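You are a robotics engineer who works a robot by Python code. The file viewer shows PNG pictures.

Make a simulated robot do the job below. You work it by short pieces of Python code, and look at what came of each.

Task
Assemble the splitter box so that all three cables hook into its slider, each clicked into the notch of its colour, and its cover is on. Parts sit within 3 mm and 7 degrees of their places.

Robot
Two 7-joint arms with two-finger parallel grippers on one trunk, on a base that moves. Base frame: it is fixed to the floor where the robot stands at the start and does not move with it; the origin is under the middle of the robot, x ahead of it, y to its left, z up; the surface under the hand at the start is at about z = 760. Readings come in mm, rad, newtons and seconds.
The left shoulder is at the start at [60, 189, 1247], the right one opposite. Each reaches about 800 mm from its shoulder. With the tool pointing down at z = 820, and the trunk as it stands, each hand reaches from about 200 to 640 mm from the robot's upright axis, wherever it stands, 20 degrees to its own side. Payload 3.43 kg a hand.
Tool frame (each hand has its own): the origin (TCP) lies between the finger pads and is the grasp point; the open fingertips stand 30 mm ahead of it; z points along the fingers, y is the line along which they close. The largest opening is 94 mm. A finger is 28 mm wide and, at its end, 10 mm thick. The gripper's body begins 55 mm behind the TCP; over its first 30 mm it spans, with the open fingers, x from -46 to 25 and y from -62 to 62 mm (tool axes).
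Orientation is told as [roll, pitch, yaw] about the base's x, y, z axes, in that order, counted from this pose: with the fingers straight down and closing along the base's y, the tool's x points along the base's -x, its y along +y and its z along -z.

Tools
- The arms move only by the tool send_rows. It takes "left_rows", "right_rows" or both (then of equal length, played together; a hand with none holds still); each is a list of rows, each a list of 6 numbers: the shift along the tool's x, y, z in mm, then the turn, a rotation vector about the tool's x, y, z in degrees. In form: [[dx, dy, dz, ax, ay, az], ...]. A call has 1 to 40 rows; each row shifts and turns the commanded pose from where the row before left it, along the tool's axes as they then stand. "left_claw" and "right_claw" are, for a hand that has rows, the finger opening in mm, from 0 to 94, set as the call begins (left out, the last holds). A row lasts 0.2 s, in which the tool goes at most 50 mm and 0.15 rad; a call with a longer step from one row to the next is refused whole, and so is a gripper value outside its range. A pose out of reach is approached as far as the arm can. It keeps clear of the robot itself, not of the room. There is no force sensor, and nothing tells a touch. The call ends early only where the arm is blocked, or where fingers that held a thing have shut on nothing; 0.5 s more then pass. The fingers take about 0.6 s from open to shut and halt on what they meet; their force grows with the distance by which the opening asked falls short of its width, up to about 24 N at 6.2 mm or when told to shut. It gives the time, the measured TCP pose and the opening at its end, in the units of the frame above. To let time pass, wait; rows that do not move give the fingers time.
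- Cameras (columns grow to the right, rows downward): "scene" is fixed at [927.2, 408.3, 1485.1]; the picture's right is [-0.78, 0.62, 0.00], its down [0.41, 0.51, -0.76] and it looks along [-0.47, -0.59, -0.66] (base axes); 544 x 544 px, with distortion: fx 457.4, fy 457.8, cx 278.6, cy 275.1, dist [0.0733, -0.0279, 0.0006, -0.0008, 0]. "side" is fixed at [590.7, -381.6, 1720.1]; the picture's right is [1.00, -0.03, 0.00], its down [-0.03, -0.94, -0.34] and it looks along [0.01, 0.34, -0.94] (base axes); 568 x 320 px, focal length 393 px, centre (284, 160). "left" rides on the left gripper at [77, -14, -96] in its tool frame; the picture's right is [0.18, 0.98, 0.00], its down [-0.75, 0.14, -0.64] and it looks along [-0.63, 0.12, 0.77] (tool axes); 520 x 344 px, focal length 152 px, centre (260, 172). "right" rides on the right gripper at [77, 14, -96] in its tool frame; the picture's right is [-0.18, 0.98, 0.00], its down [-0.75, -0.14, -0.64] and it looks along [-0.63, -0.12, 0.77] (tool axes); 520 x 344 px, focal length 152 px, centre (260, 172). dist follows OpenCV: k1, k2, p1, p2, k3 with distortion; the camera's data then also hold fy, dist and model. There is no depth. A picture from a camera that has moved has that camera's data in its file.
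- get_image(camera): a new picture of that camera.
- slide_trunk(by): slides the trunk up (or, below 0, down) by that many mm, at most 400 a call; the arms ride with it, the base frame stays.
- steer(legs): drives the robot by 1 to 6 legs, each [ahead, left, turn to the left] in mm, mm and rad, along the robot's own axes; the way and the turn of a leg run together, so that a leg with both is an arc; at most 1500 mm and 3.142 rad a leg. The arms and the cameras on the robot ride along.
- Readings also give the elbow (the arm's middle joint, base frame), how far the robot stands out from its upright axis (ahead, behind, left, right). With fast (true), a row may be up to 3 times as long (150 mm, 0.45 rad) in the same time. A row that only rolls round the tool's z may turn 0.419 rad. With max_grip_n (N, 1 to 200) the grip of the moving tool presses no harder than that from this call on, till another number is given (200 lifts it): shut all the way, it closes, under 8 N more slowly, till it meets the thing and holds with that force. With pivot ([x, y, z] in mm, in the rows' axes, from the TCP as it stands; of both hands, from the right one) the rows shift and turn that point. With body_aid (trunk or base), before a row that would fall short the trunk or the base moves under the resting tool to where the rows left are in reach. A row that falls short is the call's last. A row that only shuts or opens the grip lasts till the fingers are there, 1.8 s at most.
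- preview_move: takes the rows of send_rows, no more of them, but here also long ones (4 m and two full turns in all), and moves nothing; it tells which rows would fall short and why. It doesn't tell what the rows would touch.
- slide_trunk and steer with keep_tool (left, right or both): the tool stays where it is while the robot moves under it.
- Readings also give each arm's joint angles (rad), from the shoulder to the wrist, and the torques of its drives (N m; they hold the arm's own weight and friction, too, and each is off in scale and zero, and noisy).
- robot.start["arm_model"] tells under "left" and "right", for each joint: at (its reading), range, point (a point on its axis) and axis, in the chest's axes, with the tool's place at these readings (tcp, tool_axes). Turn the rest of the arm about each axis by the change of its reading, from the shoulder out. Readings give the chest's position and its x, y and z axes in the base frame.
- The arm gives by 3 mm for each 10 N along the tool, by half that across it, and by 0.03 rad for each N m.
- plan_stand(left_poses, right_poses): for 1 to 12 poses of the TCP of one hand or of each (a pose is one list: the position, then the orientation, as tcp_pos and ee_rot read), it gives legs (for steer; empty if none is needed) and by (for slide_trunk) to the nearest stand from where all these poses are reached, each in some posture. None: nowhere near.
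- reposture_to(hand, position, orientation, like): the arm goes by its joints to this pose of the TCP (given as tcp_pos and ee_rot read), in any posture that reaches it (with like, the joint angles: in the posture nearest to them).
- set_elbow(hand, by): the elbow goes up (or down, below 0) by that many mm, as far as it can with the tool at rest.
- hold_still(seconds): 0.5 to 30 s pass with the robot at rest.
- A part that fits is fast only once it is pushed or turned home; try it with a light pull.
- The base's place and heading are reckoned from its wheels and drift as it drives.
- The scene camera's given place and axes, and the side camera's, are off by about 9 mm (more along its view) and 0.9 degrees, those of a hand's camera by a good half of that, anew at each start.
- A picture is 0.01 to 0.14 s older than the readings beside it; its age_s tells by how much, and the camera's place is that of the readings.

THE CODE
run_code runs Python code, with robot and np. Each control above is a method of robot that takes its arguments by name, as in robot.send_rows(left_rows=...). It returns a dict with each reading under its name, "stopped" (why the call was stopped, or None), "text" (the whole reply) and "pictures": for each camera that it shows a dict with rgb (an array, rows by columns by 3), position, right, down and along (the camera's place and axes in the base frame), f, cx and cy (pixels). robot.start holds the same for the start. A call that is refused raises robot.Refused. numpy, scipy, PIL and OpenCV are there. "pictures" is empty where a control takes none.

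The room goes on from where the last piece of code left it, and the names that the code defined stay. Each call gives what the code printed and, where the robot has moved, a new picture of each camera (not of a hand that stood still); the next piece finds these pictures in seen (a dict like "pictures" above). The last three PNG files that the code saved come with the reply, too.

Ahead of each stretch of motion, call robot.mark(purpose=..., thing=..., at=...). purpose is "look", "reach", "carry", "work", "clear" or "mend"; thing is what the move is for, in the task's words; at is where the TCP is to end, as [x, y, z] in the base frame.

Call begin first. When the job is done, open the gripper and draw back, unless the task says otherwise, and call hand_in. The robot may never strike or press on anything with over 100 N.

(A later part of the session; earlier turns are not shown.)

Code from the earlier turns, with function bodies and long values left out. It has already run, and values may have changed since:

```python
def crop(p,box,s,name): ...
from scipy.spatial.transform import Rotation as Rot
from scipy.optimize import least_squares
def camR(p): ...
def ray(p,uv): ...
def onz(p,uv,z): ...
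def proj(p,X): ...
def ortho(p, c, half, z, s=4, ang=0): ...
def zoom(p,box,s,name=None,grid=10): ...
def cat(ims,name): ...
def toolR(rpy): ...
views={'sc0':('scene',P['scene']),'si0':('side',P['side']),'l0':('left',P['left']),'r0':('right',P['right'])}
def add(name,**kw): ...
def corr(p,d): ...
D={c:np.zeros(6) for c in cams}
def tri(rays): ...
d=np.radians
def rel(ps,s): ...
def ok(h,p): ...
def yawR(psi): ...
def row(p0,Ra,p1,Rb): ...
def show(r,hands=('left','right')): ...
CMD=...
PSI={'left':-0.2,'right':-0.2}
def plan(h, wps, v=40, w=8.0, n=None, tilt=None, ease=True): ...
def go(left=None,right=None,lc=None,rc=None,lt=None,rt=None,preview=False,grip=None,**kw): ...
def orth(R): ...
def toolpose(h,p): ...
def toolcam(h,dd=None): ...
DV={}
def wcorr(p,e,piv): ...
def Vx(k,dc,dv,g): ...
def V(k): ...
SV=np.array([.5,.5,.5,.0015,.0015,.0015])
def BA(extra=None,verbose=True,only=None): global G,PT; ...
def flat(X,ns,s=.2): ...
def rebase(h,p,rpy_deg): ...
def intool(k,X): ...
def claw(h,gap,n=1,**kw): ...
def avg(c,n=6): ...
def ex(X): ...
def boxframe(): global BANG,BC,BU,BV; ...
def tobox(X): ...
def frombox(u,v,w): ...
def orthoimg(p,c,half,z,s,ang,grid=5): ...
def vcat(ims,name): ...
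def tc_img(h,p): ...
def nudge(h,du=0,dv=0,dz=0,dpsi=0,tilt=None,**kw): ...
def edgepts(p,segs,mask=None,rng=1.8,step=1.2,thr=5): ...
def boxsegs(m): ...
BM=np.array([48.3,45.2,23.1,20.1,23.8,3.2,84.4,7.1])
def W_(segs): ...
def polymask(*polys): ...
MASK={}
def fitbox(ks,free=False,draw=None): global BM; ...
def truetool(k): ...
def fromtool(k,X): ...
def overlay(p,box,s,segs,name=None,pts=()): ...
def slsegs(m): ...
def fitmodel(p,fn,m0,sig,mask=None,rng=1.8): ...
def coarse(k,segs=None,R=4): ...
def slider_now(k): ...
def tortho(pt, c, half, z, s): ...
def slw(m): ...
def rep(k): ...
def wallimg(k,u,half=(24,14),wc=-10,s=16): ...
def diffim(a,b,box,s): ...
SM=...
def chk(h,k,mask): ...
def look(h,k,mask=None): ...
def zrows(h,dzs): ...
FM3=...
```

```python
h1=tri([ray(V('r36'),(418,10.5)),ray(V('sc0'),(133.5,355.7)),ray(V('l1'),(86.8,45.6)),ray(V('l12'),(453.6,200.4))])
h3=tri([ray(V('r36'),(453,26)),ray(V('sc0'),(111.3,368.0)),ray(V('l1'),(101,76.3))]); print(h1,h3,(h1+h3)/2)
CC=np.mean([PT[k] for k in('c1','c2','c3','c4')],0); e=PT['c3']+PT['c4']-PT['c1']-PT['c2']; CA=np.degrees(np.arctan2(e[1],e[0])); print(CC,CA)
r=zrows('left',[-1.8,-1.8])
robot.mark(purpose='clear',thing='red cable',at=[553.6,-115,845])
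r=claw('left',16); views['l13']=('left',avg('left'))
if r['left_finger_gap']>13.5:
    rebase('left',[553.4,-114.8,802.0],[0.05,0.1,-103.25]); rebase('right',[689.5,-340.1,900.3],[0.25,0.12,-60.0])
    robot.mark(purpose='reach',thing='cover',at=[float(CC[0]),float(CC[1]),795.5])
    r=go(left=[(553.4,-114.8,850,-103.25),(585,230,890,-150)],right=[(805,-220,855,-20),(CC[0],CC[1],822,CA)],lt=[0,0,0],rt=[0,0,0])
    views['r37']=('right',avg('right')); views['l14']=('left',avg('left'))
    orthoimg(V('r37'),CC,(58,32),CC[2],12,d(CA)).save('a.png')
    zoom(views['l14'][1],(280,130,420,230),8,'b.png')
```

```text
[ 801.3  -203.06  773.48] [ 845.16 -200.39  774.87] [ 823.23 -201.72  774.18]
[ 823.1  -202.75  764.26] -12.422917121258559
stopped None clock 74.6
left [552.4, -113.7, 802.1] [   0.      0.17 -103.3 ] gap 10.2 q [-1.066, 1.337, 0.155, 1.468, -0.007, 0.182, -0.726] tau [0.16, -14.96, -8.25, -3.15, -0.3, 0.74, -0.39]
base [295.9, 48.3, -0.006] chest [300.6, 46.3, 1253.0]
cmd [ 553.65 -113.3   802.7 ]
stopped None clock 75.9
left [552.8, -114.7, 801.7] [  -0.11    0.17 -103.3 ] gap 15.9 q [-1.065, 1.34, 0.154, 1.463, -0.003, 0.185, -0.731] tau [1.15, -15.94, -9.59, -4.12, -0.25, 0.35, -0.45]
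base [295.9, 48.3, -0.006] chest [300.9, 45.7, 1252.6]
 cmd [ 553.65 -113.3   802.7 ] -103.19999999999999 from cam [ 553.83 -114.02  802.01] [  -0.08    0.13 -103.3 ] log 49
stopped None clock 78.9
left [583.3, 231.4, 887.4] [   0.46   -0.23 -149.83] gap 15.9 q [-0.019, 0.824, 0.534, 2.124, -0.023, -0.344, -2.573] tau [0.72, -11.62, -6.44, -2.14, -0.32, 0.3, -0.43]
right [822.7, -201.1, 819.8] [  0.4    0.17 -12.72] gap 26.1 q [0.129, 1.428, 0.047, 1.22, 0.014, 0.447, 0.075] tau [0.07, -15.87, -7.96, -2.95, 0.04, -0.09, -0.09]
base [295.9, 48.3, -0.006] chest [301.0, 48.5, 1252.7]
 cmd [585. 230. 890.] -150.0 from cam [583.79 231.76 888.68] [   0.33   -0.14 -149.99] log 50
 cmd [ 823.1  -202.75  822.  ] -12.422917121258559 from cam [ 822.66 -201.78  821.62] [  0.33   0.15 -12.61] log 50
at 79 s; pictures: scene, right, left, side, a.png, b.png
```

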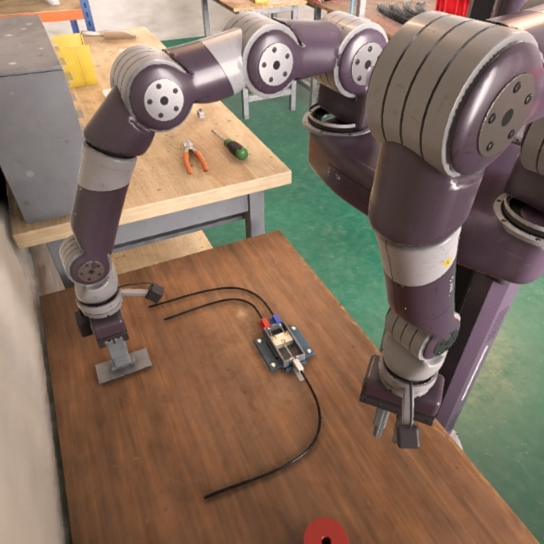

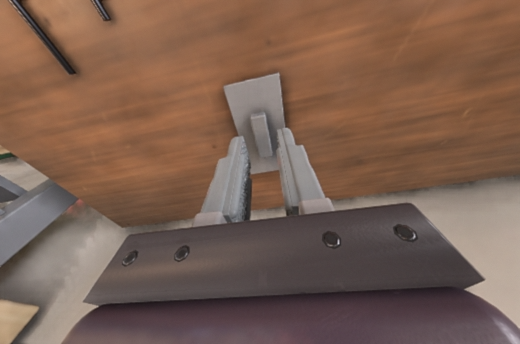

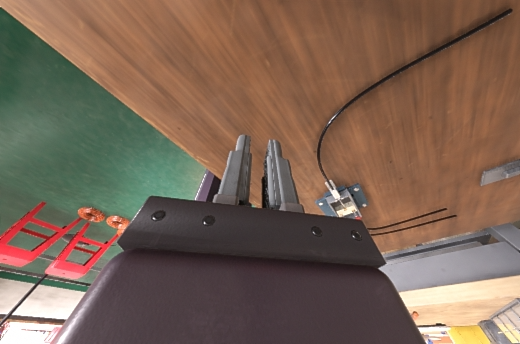

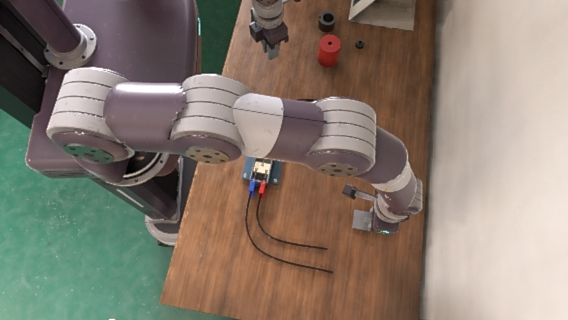

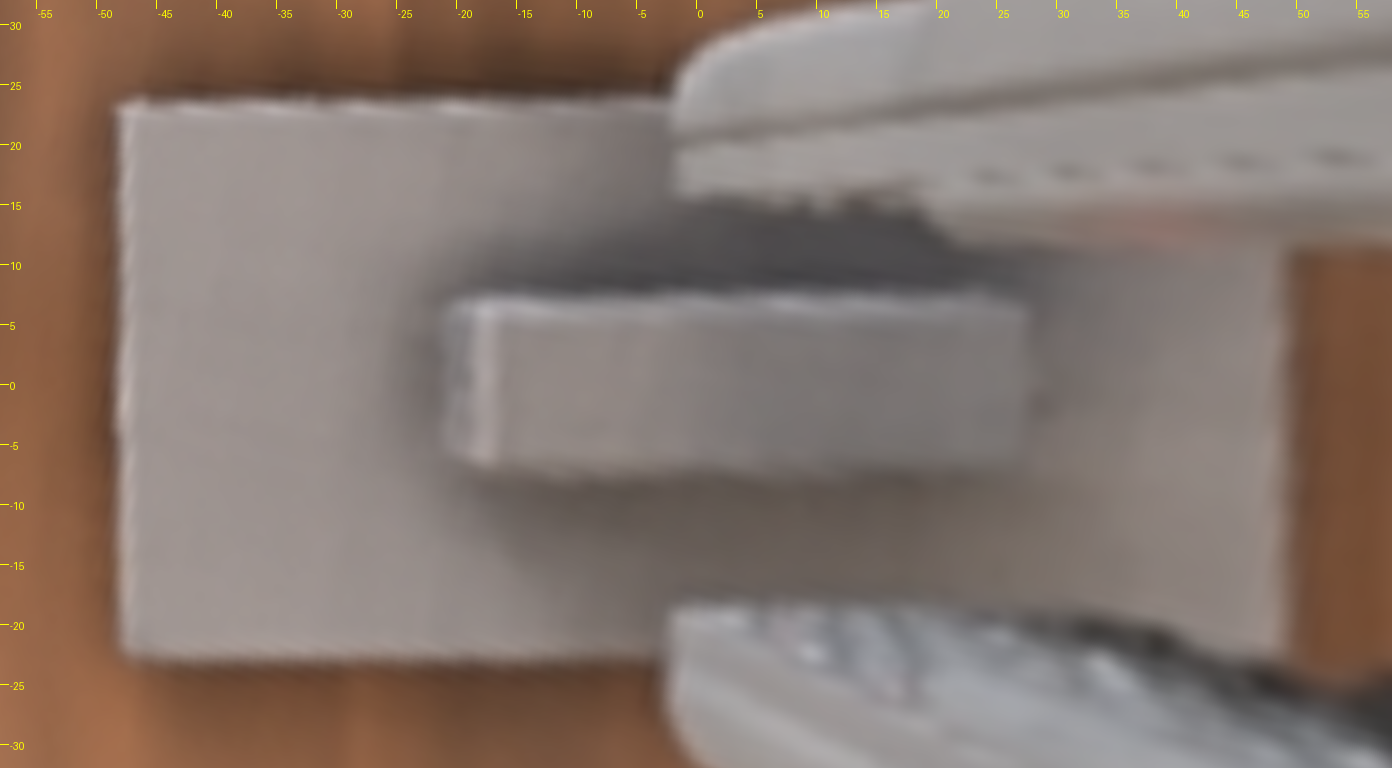

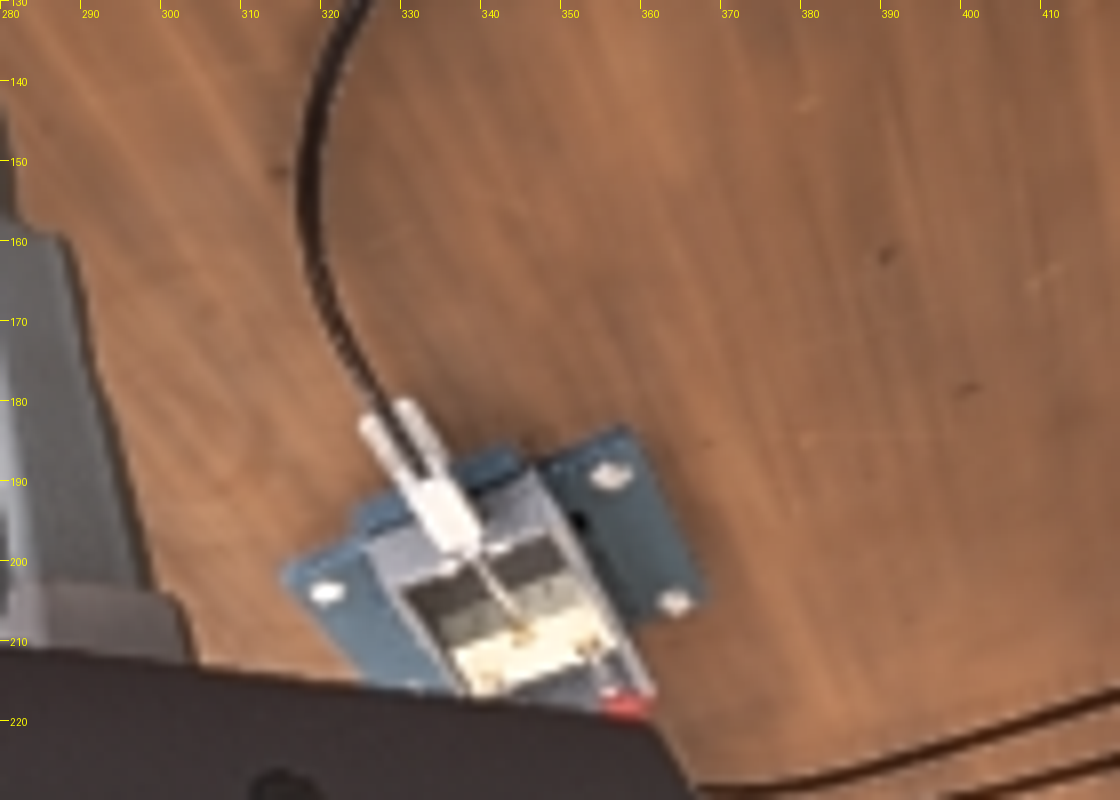

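```python
rebase('right',[822.6,-201.9,821.1],[0.2,0.1,-12.6])
r=go(right=[(CC[0]+.2,CC[1]+.1,795.8,-12.3)],rt=[0,0,0],v=12)
def cvsegs(m):
    x,y,z,rx,ry,rz,hl,hw=m; S=[((hl,-21,0),(hl,21,0)),((17,hw,0),(46,hw,0)),((17,-hw,0),(46,-hw,0))]
    if FAR: S+=[((-hl,-14,0),(-hl,5,0))]
    R=Rot.from_rotvec([rx,ry,rz]).as_matrix(); return [(R@np.array(A,float)+[x,y,z],R@np.array(B,float)+[x,y,z]) for A,B in S]
FAR=True
views['r38']=('right',avg('right'))
for k in('r37','r38'):
    pt=tc_img('right',views[k][1]); c=intool(k,CC)
    cm=fitmodel(pt,cvsegs,np.array([*c,0,0,0,48.15,23.15]),np.array([2,2,1.5,.004,.004,.03,.15,.15]),rng=3); print(k,c,cm,np.degrees(cm[3:6]))
overlay(pt,(195,60,315,195),8,cvsegs(cm),'a.png')
```

```text
stopped None clock 80.2
right [824.0, -202.2, 794.0] [  0.17  -0.17 -12.26] gap 25.9 q [0.131, 1.511, 0.042, 1.14, 0.003, 0.443, 0.075] tau [0.62, -15.39, -7.26, -2.78, 0.02, -0.01, -0.06]
base [296.0, 48.3, -0.006] chest [301.0, 48.9, 1252.7]
 cmd [ 823.3  -202.65  795.8 ] -12.3 from cam [ 824.8  -202.95  797.25] [ -0.01  -0.18 -12.2 ] log 51
r37 [-0.8  -1.18 57.35] [-0.74 -0.74 56.12 -0.   -0.   -0.   48.21 23.09] [-0.02 -0.1  -0.18]
r38 [ 1.8  -0.16 32.98] [ 0.93  0.61 31.23  0.   -0.    0.   48.17 23.16] [ 0.   -0.03  0.08]
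at 80 s; pictures: scene, right, side, a.png
```

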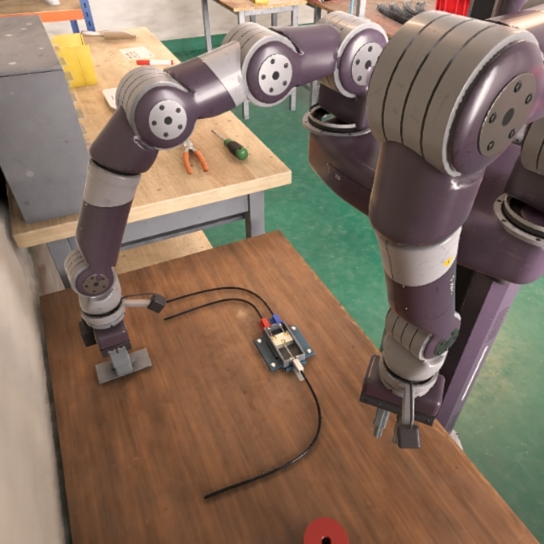

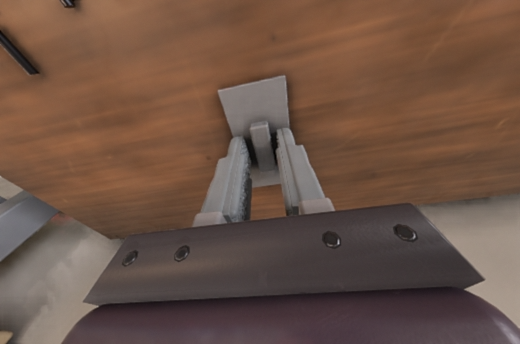

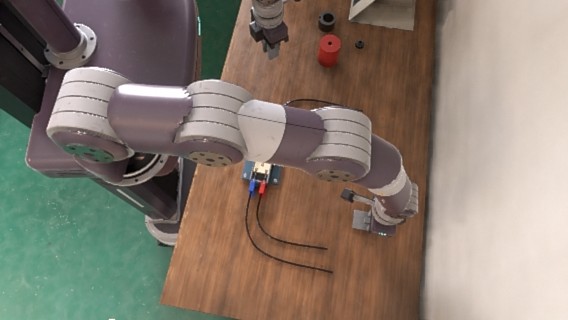

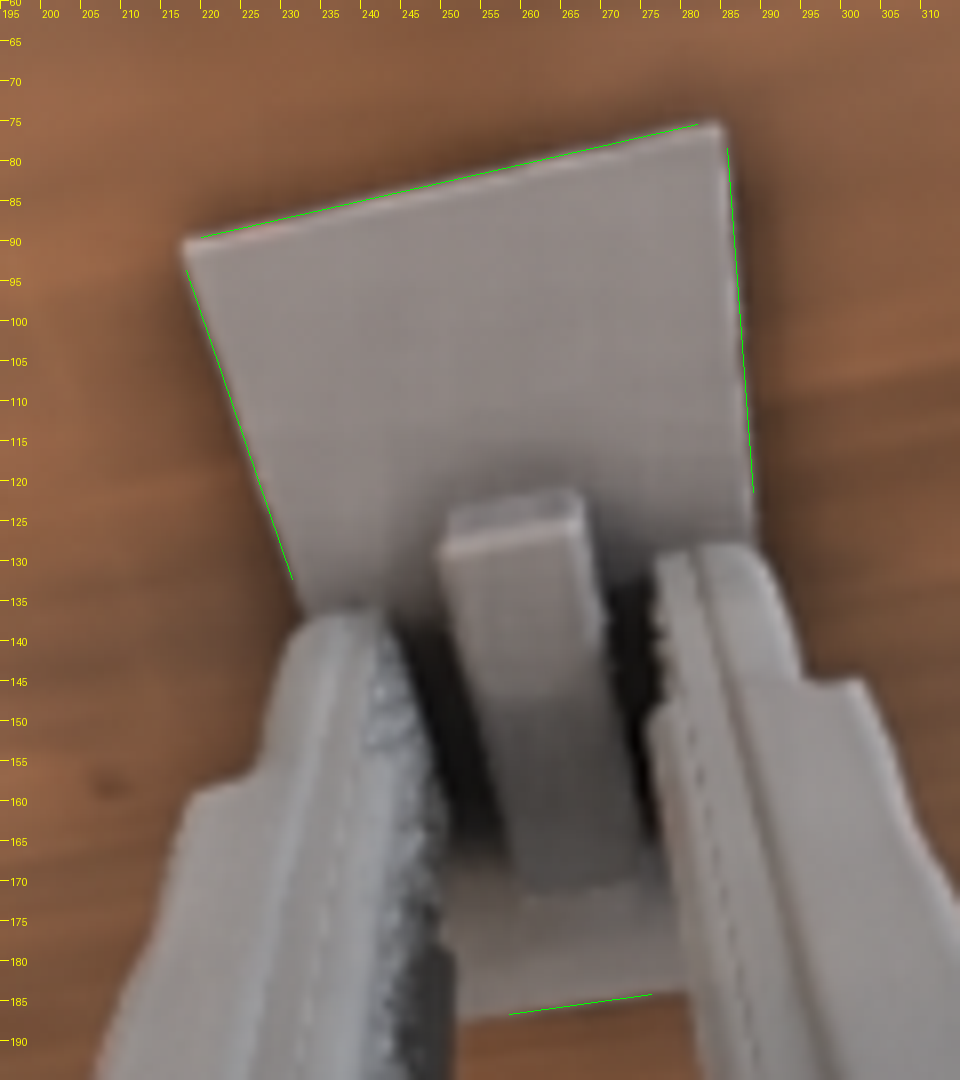

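```python
r=claw('right',0); views['r39']=('right',avg('right'))
if 8<r['right_finger_gap']<16:
    rebase('right',[824.0,-202.6,795.5],[0.08,-0.15,-12.25])
    T=frombox(-20,0,55); robot.mark(purpose='carry',thing='cover',at=[float(BC[0]),float(BC[1]),817.5])
    r=go(right=[(818,-200,835,-14),(600,-105,850,-92),(*T,-102.1)],rt=[0,0,0])
    FM4=polymask([(216,89),(285,73),(292,128),(315,210),(208,225),(230,135)],[(234,20),(254,20),(256,40),(238,42)])
    views['r40']=('right',avg('right')); MASK['r40']=FM4; coarse('r40'); fitbox(['r40'])
    FAR=False
    for k in('r39','r40'):
        pt=tc_img('right',views[k][1]); cm2=fitmodel(pt,cvsegs,cm,np.array([2,2,.4,.002,.002,.03,.01,.01]),rng=3); print(k,cm2,np.degrees(cm2[3:6]))
    overlay(V('r40'),(180,0,330,140),8,W_(boxsegs(BM)),'a.png')
    orthoimg(V('r40'),frombox(25,0,0),(50,55),765.5,9,BANG).save('b.png')
    zoom(avg('left'),(290,150,420,240),8,'c.png')
```

```text
stopped None clock 80.8
right [824.2, -201.7, 794.2] [  0.     0.11 -12.15] gap 13.1 q [0.127, 1.515, 0.04, 1.134, -0.005, 0.454, 0.086] tau [0.14, -15.69, -7.64, -2.83, 0.09, 0.01, -0.09]
base [295.9, 48.3, -0.006] chest [301.0, 48.8, 1252.7]
 cmd [ 823.3  -202.65  795.8 ] -12.3 from cam [ 824.8  -202.67  795.79] [ -0.16   0.04 -12.16] log 52
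stopped None clock 85.5
right [549.5, -69.9, 839.2] [  -0.23   -0.4  -102.16] gap 13.1 q [-0.361, 0.855, 0.745, 1.941, 0.002, -0.396, 2.14] tau [-0.16, -10.1, -3.58, 1.08, 0.03, -0.03, 0.0]
base [296.0, 48.3, -0.006] chest [301.1, 50.5, 1243.0]
 cmd [550.64 -68.33 838.9 ] -102.1 from cam [550.22 -70.35 839.69] [  -0.37   -0.29 -102.21] log 53
r40 151 dv [-2.3   0.42  0.39] [-0.03 -0.66  0.38] tcp [549.29 -70.13 839.84] in box [-22.05  -0.94  55.94] rpy [   0.28   -0.19 -101.83]
rms 0.35737483107235685
r39 [ 0.83 -0.23 31.37  0.   -0.   -0.   48.17 23.16] [ 0.01 -0.04 -0.17]
r40 [ 1.04 -0.4  31.48  0.   -0.   -0.   48.17 23.16] [ 0.   -0.04 -0.11]
at 86 s; pictures: scene, right, side, a.png, b.png, c.png
```

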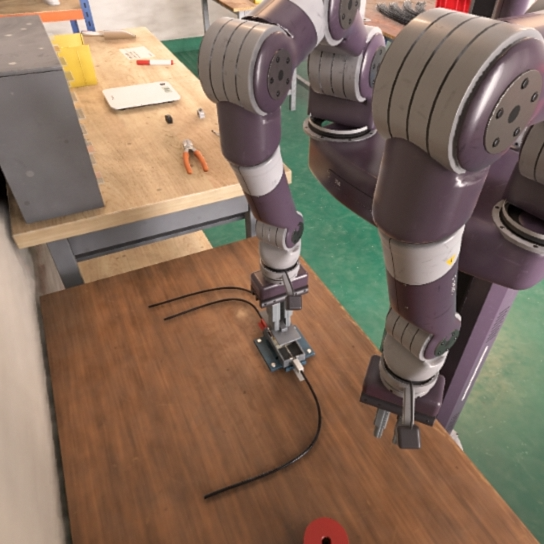

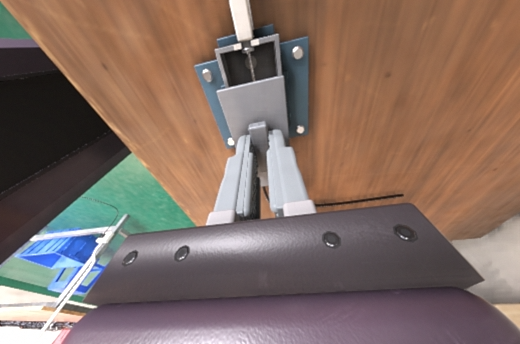

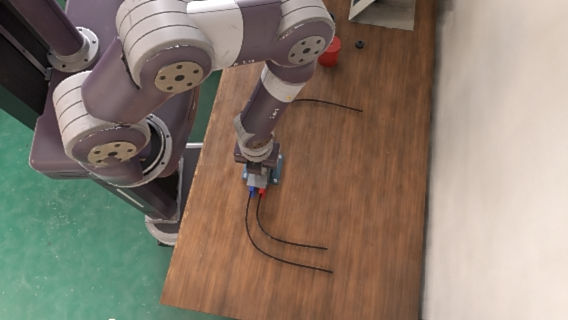

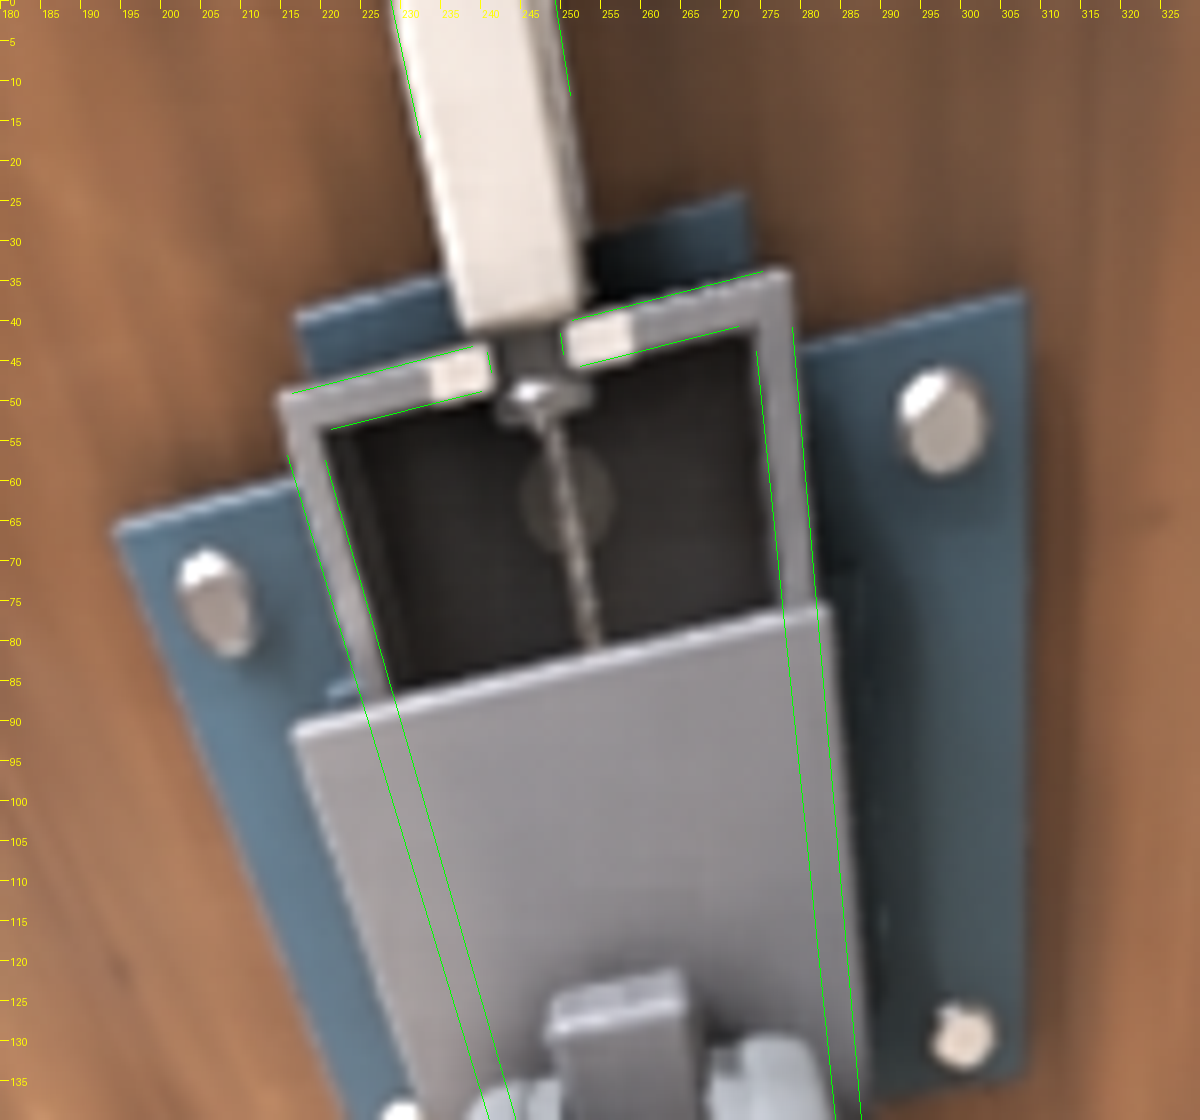

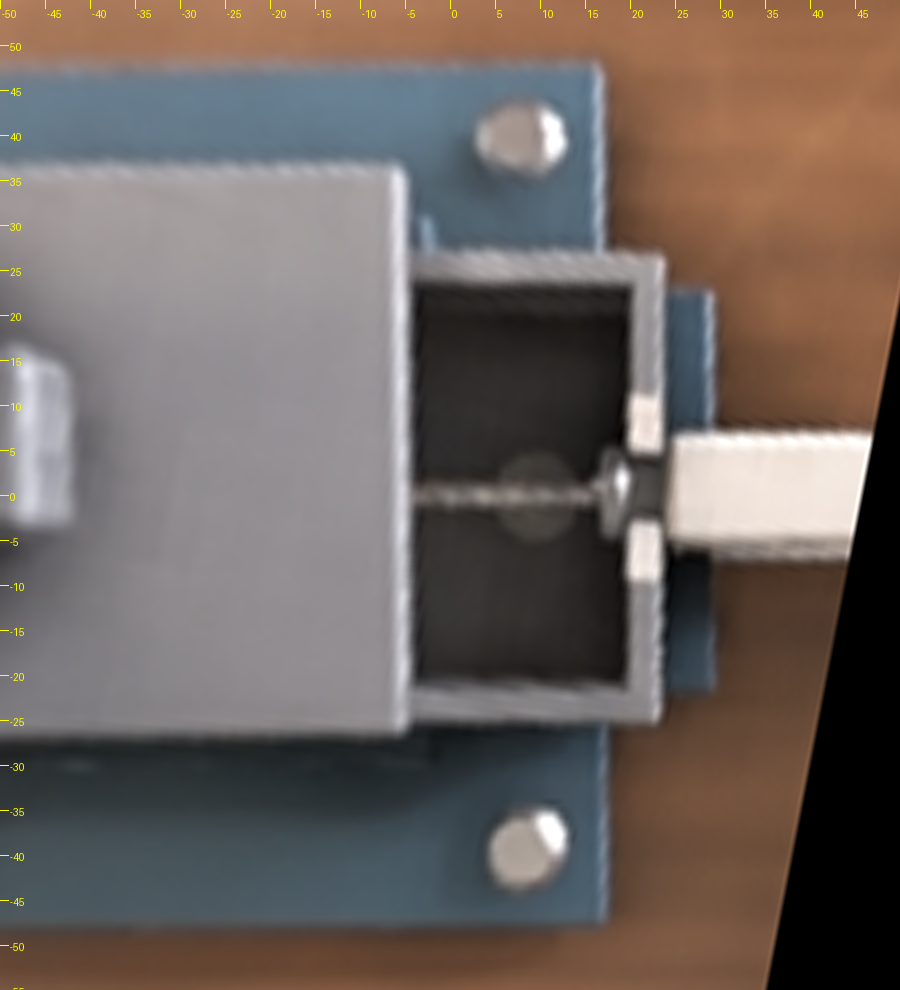

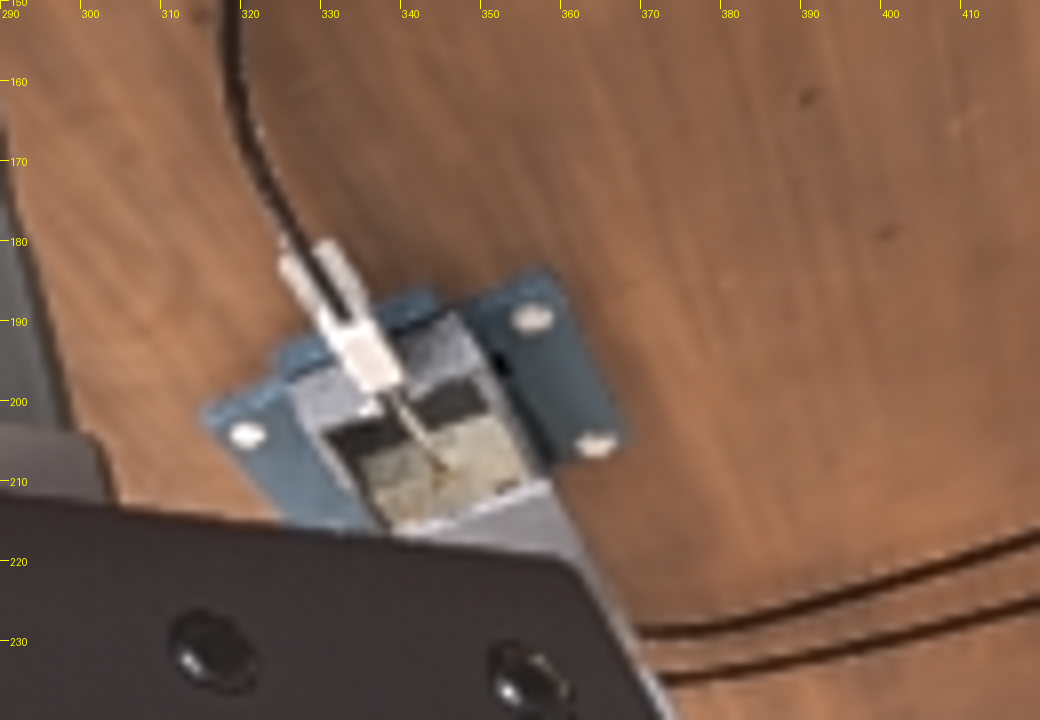

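```python
MASK['r40']=polymask([(216,89),(285,73),(292,128),(315,210),(208,225),(230,135)],[(224,0),(254,0),(256,36),(234,38)]); coarse('r40'); fitbox(['r40'])
def nestsegs(m):
    u,v,a,h,hl,hw,bu,bh,bw=m; S=[]
    for s in(-1,1): S+=[((-38,s*hw,h),(38,s*hw,h)),((hl,s*33,h),(hl,s*45,h)),((50.5,s*bw,bh),(53,s*bw,bh)),((bu,s*9,bh),(bu,s*20,bh))]
    Rz=Rot.from_euler('z',a).as_matrix(); return [(Rz@np.array(A,float)+[u,v,0],Rz@np.array(B,float)+[u,v,0]) for A,B in S]
print('plate corner',tobox(tri([ray(V('r4'),(199.5,27.0)),ray(V('r5'),(210.7,91.0)),ray(V('r9'),(205.8,93.2)),ray(V('r27'),(220.3,118.6))])))
NM=fitmodel(V('r40'),lambda m:W_(nestsegs(m)),np.array([0,0,0,-18.6,42,47.8,54.2,-15.8,22.2]),np.array([.01,1,.02,.3,1,1,1,.1,1]),MASK['r40']); print(NM,np.degrees(NM[2]))
def slv(m): return [(np.array([51,m[0]+s*m[1],-2.7]),np.array([68,m[0]+m[2]+s*m[1],-2.7])) for s in(-1,1)]
VM=fitmodel(V('r40'),lambda m:W_(slv(m)),np.array([0,5.4,-.2]),np.array([1,.5,.5])); print(VM)
overlay(V('r40'),(180,0,330,140),8,W_(boxsegs(BM)+nestsegs(NM)+slv(VM)),'a.png')
def cov(k):
    t,Rt=truetool(k); R=Rt@Rot.from_rotvec(cm2[3:6]).as_matrix(); c=fromtool(k,cm2[:3]+[0,0,3])
    print('cover underside centre',tobox(c),'near end',tobox(c+48.15*R[:,0]),'far end',tobox(c-48.15*R[:,0]),'side',tobox(c+23*R[:,1]))
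cov('r40')
```

```text
r40 141 dv [-0.73  0.39  0.16] [0.01 0.02 0.7 ] tcp [550.25 -70.24 839.85] in box [-21.95   0.01  55.95] rpy [  -0.39   -0.29 -101.5 ]
rms 0.32032152542614434
plate corner [-41.28 -47.81 -17.9 ]
[  0.    -0.21  -0.01 -18.64  42.26  47.9   54.17 -15.8   21.87] -0.7168984462086915
[-0.12  5.26 -0.4 ]
cover underside centre [-21.09  -0.63  21.46] near end [27.05 -1.21 21.18] far end [-69.24  -0.06  21.74] side [-20.82  22.37  21.3 ]
at 86 s; pictures: a.png
```

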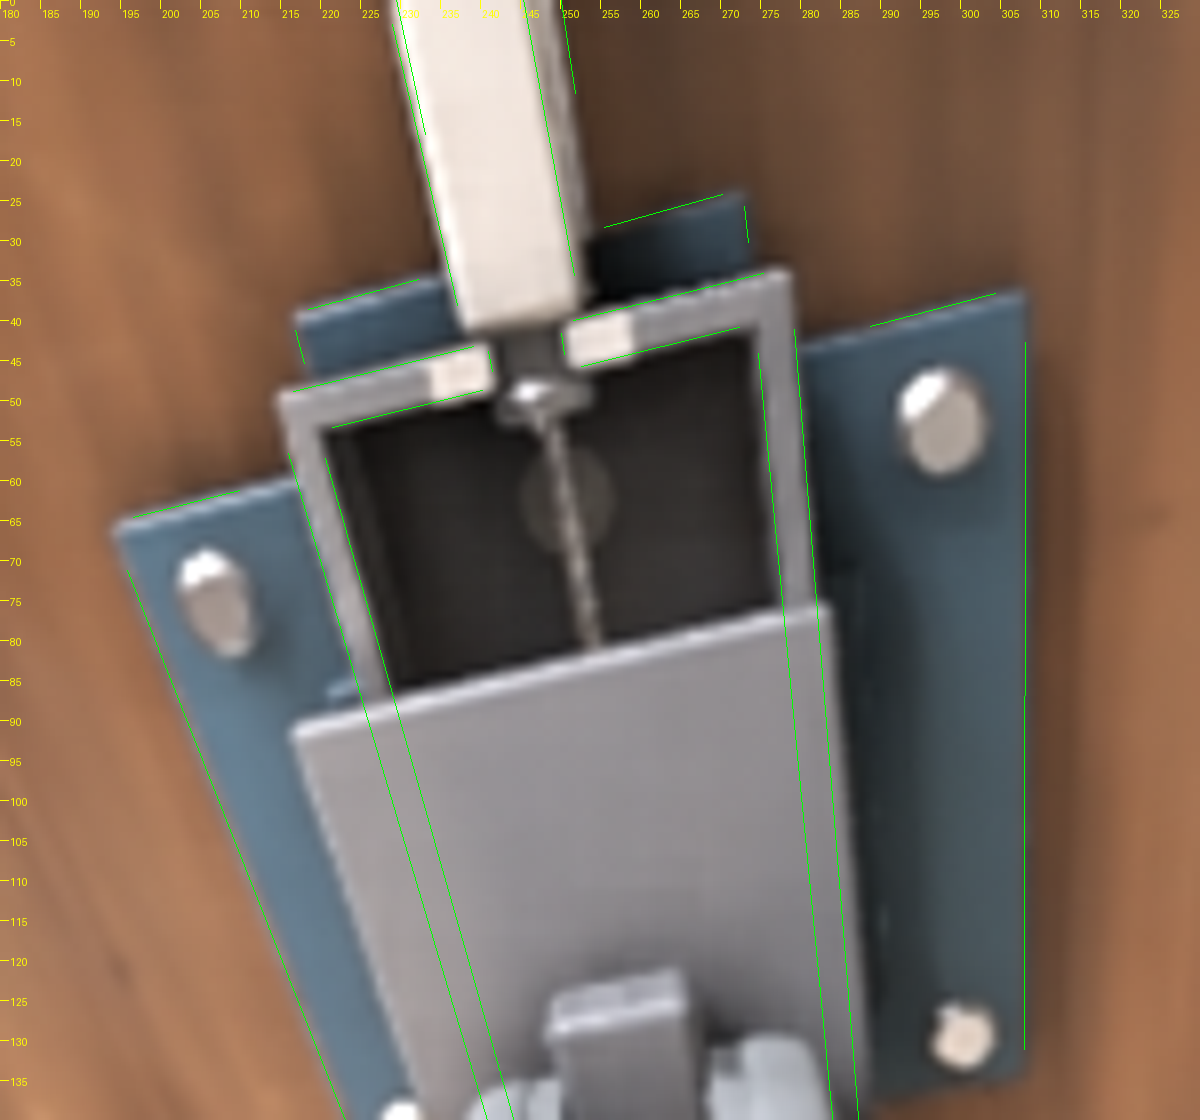

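```python
MASK['l13']=polymask([(222,150),(234,149),(236,133),(283,137),(290,160),(305,215),(200,205)],[(220,135),(240,135),(240,165),(220,165)])
coarse('l13',W_(boxsegs(BM))+slw(SM)); fitbox(['l13'])
for k in('l13','r27','r14'):
    n=fitmodel(V(k),lambda m:W_(nestsegs(m)),np.array([0,0,0,-18.6,42.2,47.9,54.2,-15.8,21.9]),np.array([1,1,.02,.5,.01,.1,.01,.1,.01]),MASK[k]); print(k,n[:6],np.degrees(n[2]))
overlay(V('l13'),(170,0,350,170),7,W_(boxsegs(BM)+nestsegs(NM)),'a.png')
```

```text
l13 465 dv [ 0.04 -0.01 -0.58] [0.04 0.04 1.  ] tcp [ 555.18 -114.06  801.38] in box [-63.77  14.    17.48] rpy [  -0.12    0.16 -102.3 ]
rms 0.4271041511131853
l13 [ -0.    -0.05  -0.02 -18.15  42.2   47.94] -0.9748687587693637
r27 [  0.    -0.12   0.   -18.15  42.2   47.94] 0.12274400416861447
r14 [  0.2    0.34   0.   -18.56  42.2   48.05] 0.03569846949524362
at 86 s; pictures: a.png
```

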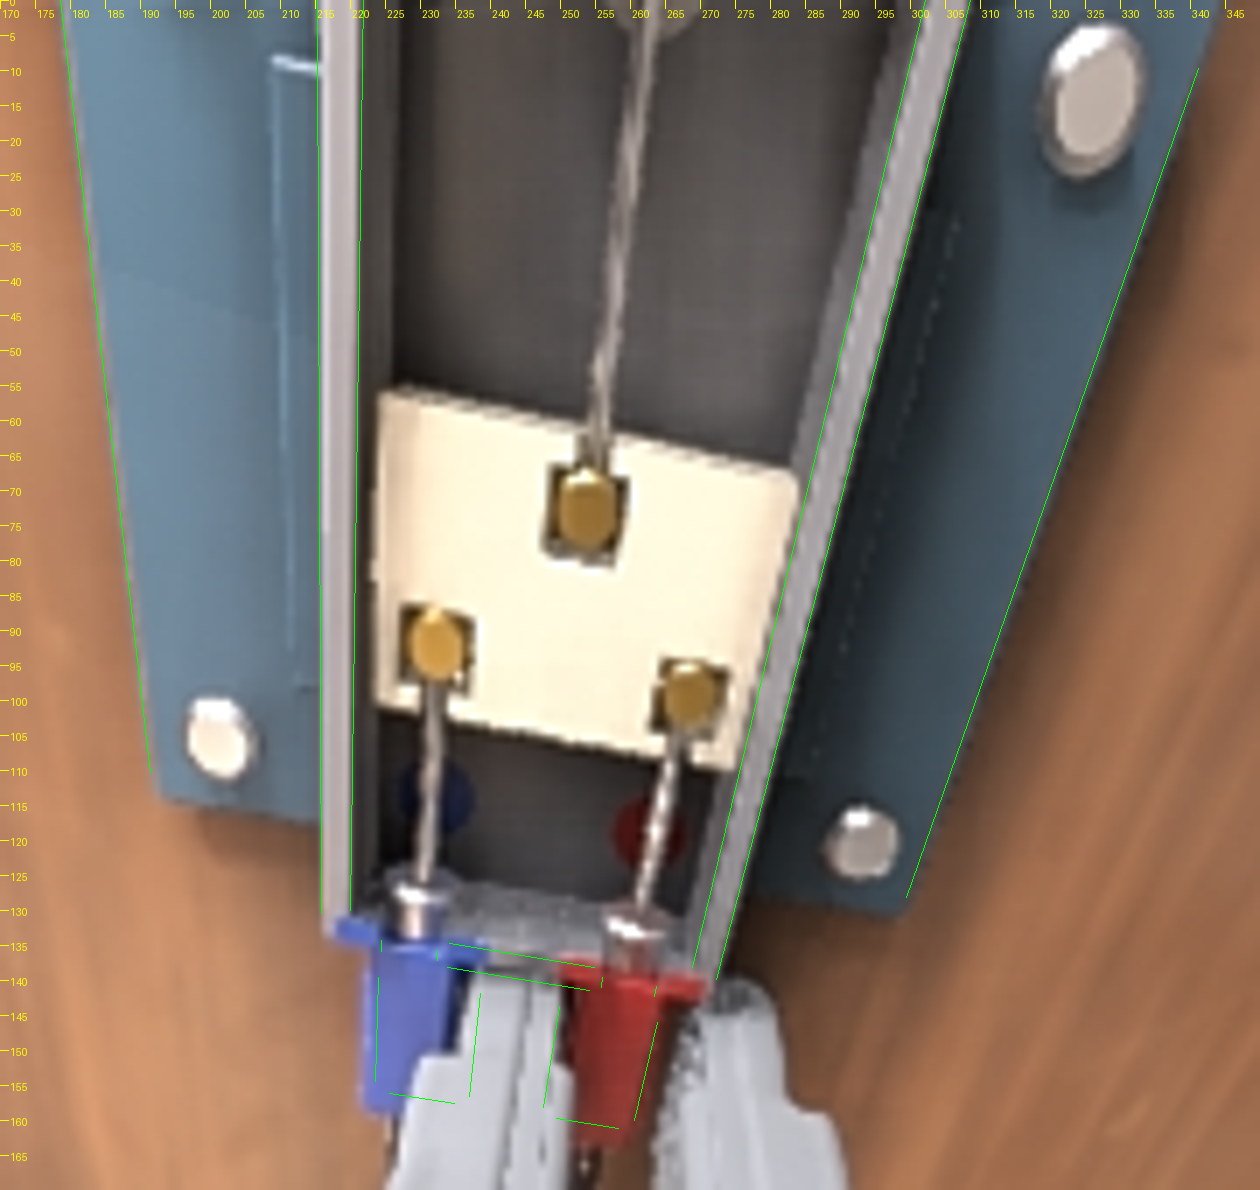

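```python
NM[2]=d(-0.82); NM[1]=-0.13
def fitpose(k,segs,mask):
    MASK[k]=mask; base=corr(views[k][1],D[views[k][0]]); x0=np.array([0,0,0,0,0,d(.8)]); keep=views[k]
    views[k]=(keep[0],wcorr(keep[1],x0,base['position'])); coarse(k,segs); views[k]=keep; x=DV[k]+x0
    for it in range(3):
        e=edgepts(wcorr(base,x,base['position']),segs,mask,rng=1.8 if it<2 else 1.3); X=np.array([segs[j][0]+(segs[j][1]-segs[j][0])*t for j,t,_,_,_ in e])
        f=lambda x:np.concatenate([((proj(wcorr(base,x,base['position']),X)-np.array([a[2] for a in e]))*np.array([a[3] for a in e])).sum(1)/.4*np.minimum(1,np.array([a[4] for a in e])/25),(x-x0)/(SV*[2,2,2,1,1,1.3])])
        x=least_squares(f,x,x_scale=SV,loss='soft_l1').x
    DV[k]=x; t,Rt=truetool(k); print(k,len(e),'dv',x[:3],np.degrees(x[3:]),'tcp',tobox(t))
FM5=polymask([(216,88),(285,72),(292,128),(315,210),(208,225),(230,135)])
def chkc(k):
    global cm2
    views[k]=('right',avg('right')); fitpose(k,W_(nestsegs(NM)+slv(VM)),FM5)
    c3=fitmodel(tc_img('right',views[k][1]),cvsegs,cm2,np.array([2,2,.2,.002,.002,.03,.01,.01]),rng=1.5); print('in hand',c3[:3],np.degrees(c3[5])); cov(k)
    rim=[(np.array(a,float),np.array(b,float)) for a,b in[((48.1,-23.1,0),(48.1,23.1,0)),((48.1,23.1,0),(10,23.1,0)),((48.1,-23.1,0),(10,-23.1,0))]]
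    overlay(V(k),(185,35,330,185),7,W_(nestsegs(NM)+slv(VM)+rim),'a.png'); zoom(V(k),(208,60,298,110),14,'b.png',5)
tl=np.degrees(Rot.from_matrix(yawR(PSI['right']).T@CMD['right'][1]).as_rotvec())+[-.25,.25,0]
c=CMD['right'][0]+21.0*BU+0.85*BV
r=go(right=[(*(c+[0,0,-11]-1.5*BU),PSI['right']-.75),(*(c+[0,0,-16.7]),PSI['right']-.75)],rt=tl,v=8)
chkc('r41')
```

```text
stopped None clock 86.8
right [555.0, -49.0, 821.9] [  -0.11    0.06 -102.73] gap 13.1 q [-0.438, 0.916, 0.731, 1.868, -0.005, -0.374, 2.232] tau [0.1, -10.87, -3.81, 0.97, -0.07, -0.14, -0.02]
base [296.0, 48.3, -0.006] chest [301.3, 50.6, 1243.0]
 cmd [555.87 -47.97 822.2 ] -102.85 from cam [554.9  -49.06 823.36] [  -0.14    0.13 -102.73] log 54
r41 209 dv [ 0.   -0.68 -0.54] [0.01 0.09 0.71] tcp [-1.08  0.97 38.94]
in hand [ 0.77 -0.38 31.48] -0.11728654335646009
cover underside centre [0.03 0.44 4.46] near end [48.18  0.29  4.53] far end [-48.12   0.58   4.39] side [ 0.1  23.44  4.37]
at 87 s; pictures: scene, right, side, a.png, b.png
```

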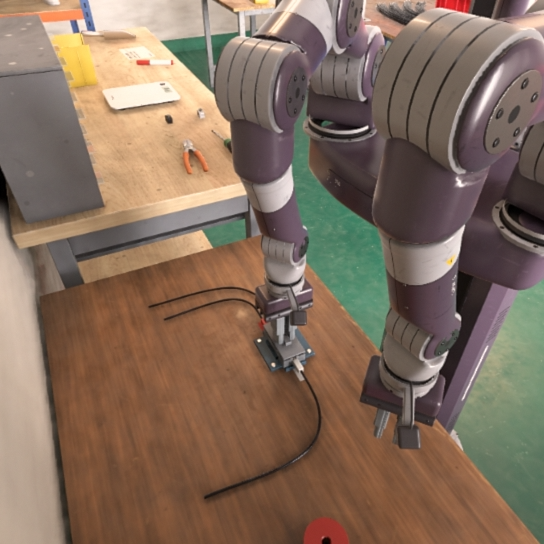

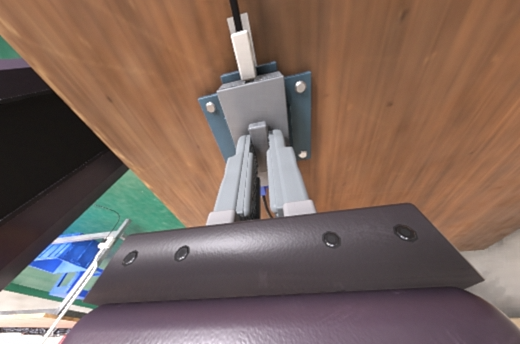

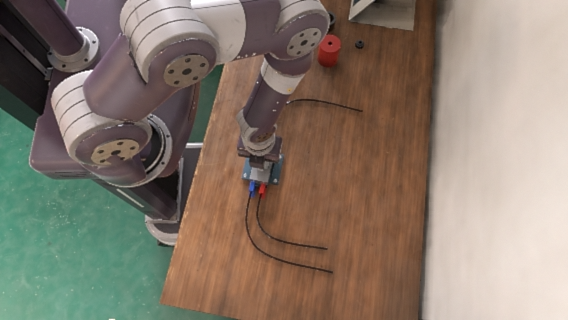

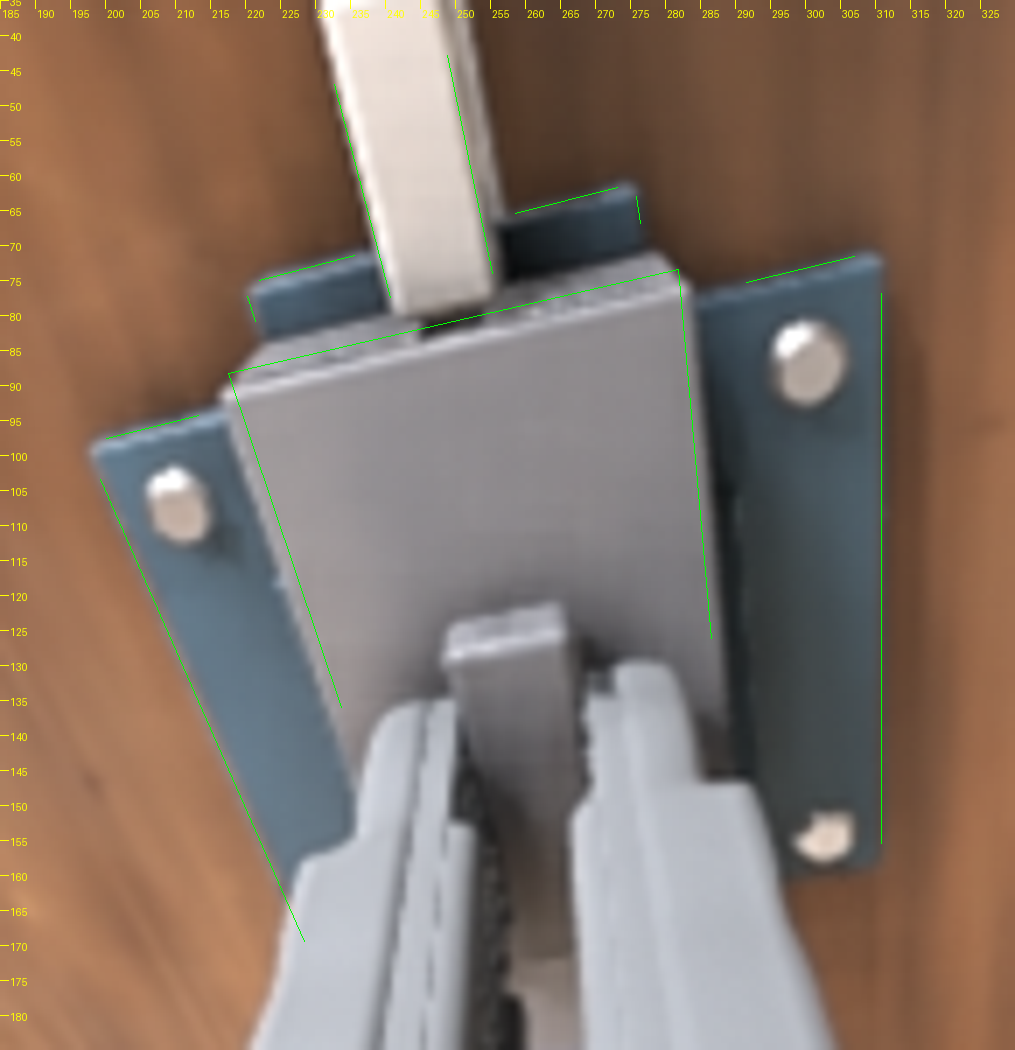

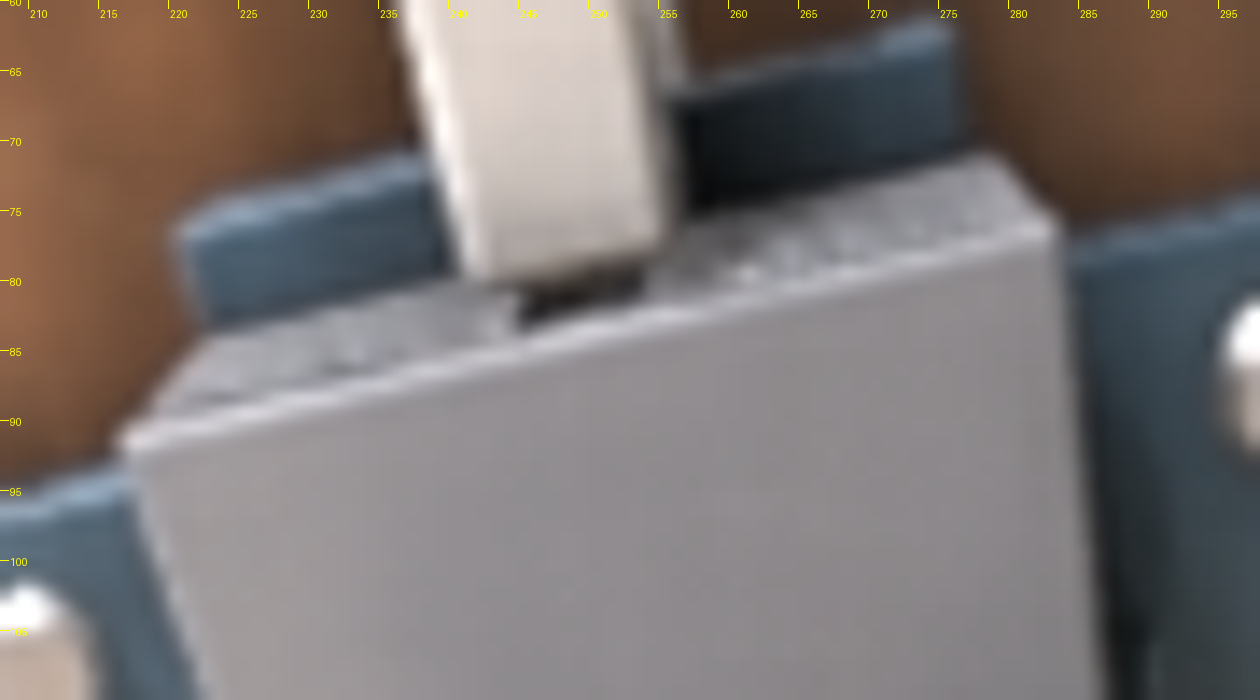

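```python
cm2[0]=0.88
r=nudge('right',0.05,-0.35,-5.5,-0.15,v=2,ease=False)
chkc('r42')
```

```text
stopped None clock 87.7
right [555.9, -48.8, 817.5] [   0.      0.06 -102.73] gap 13.1 q [-0.438, 0.935, 0.735, 1.85, -0.005, -0.38, 2.231] tau [-0.1, -10.72, -3.7, 0.95, 0.1, -0.1, -0.04]
base [295.9, 48.3, -0.006] chest [300.8, 50.9, 1243.0]
 cmd [555.54 -47.85 816.7 ] -103.0 from cam [554.58 -50.92 819.33] [  -0.11    0.07 -102.61] log 55
r42 215 dv [-0.36  1.12 -1.55] [-0.01  0.03  0.69] tcp [-1.29  0.38 33.9 ]
in hand [ 0.85 -0.43 31.52] -0.0009097112528263982
cover underside centre [-0.37 -0.1  -0.58] near end [47.78 -0.32 -0.57] far end [-48.52   0.13  -0.59] side [-0.27 22.9  -0.64]
at 88 s; pictures: scene, right, side, a.png, b.png
```

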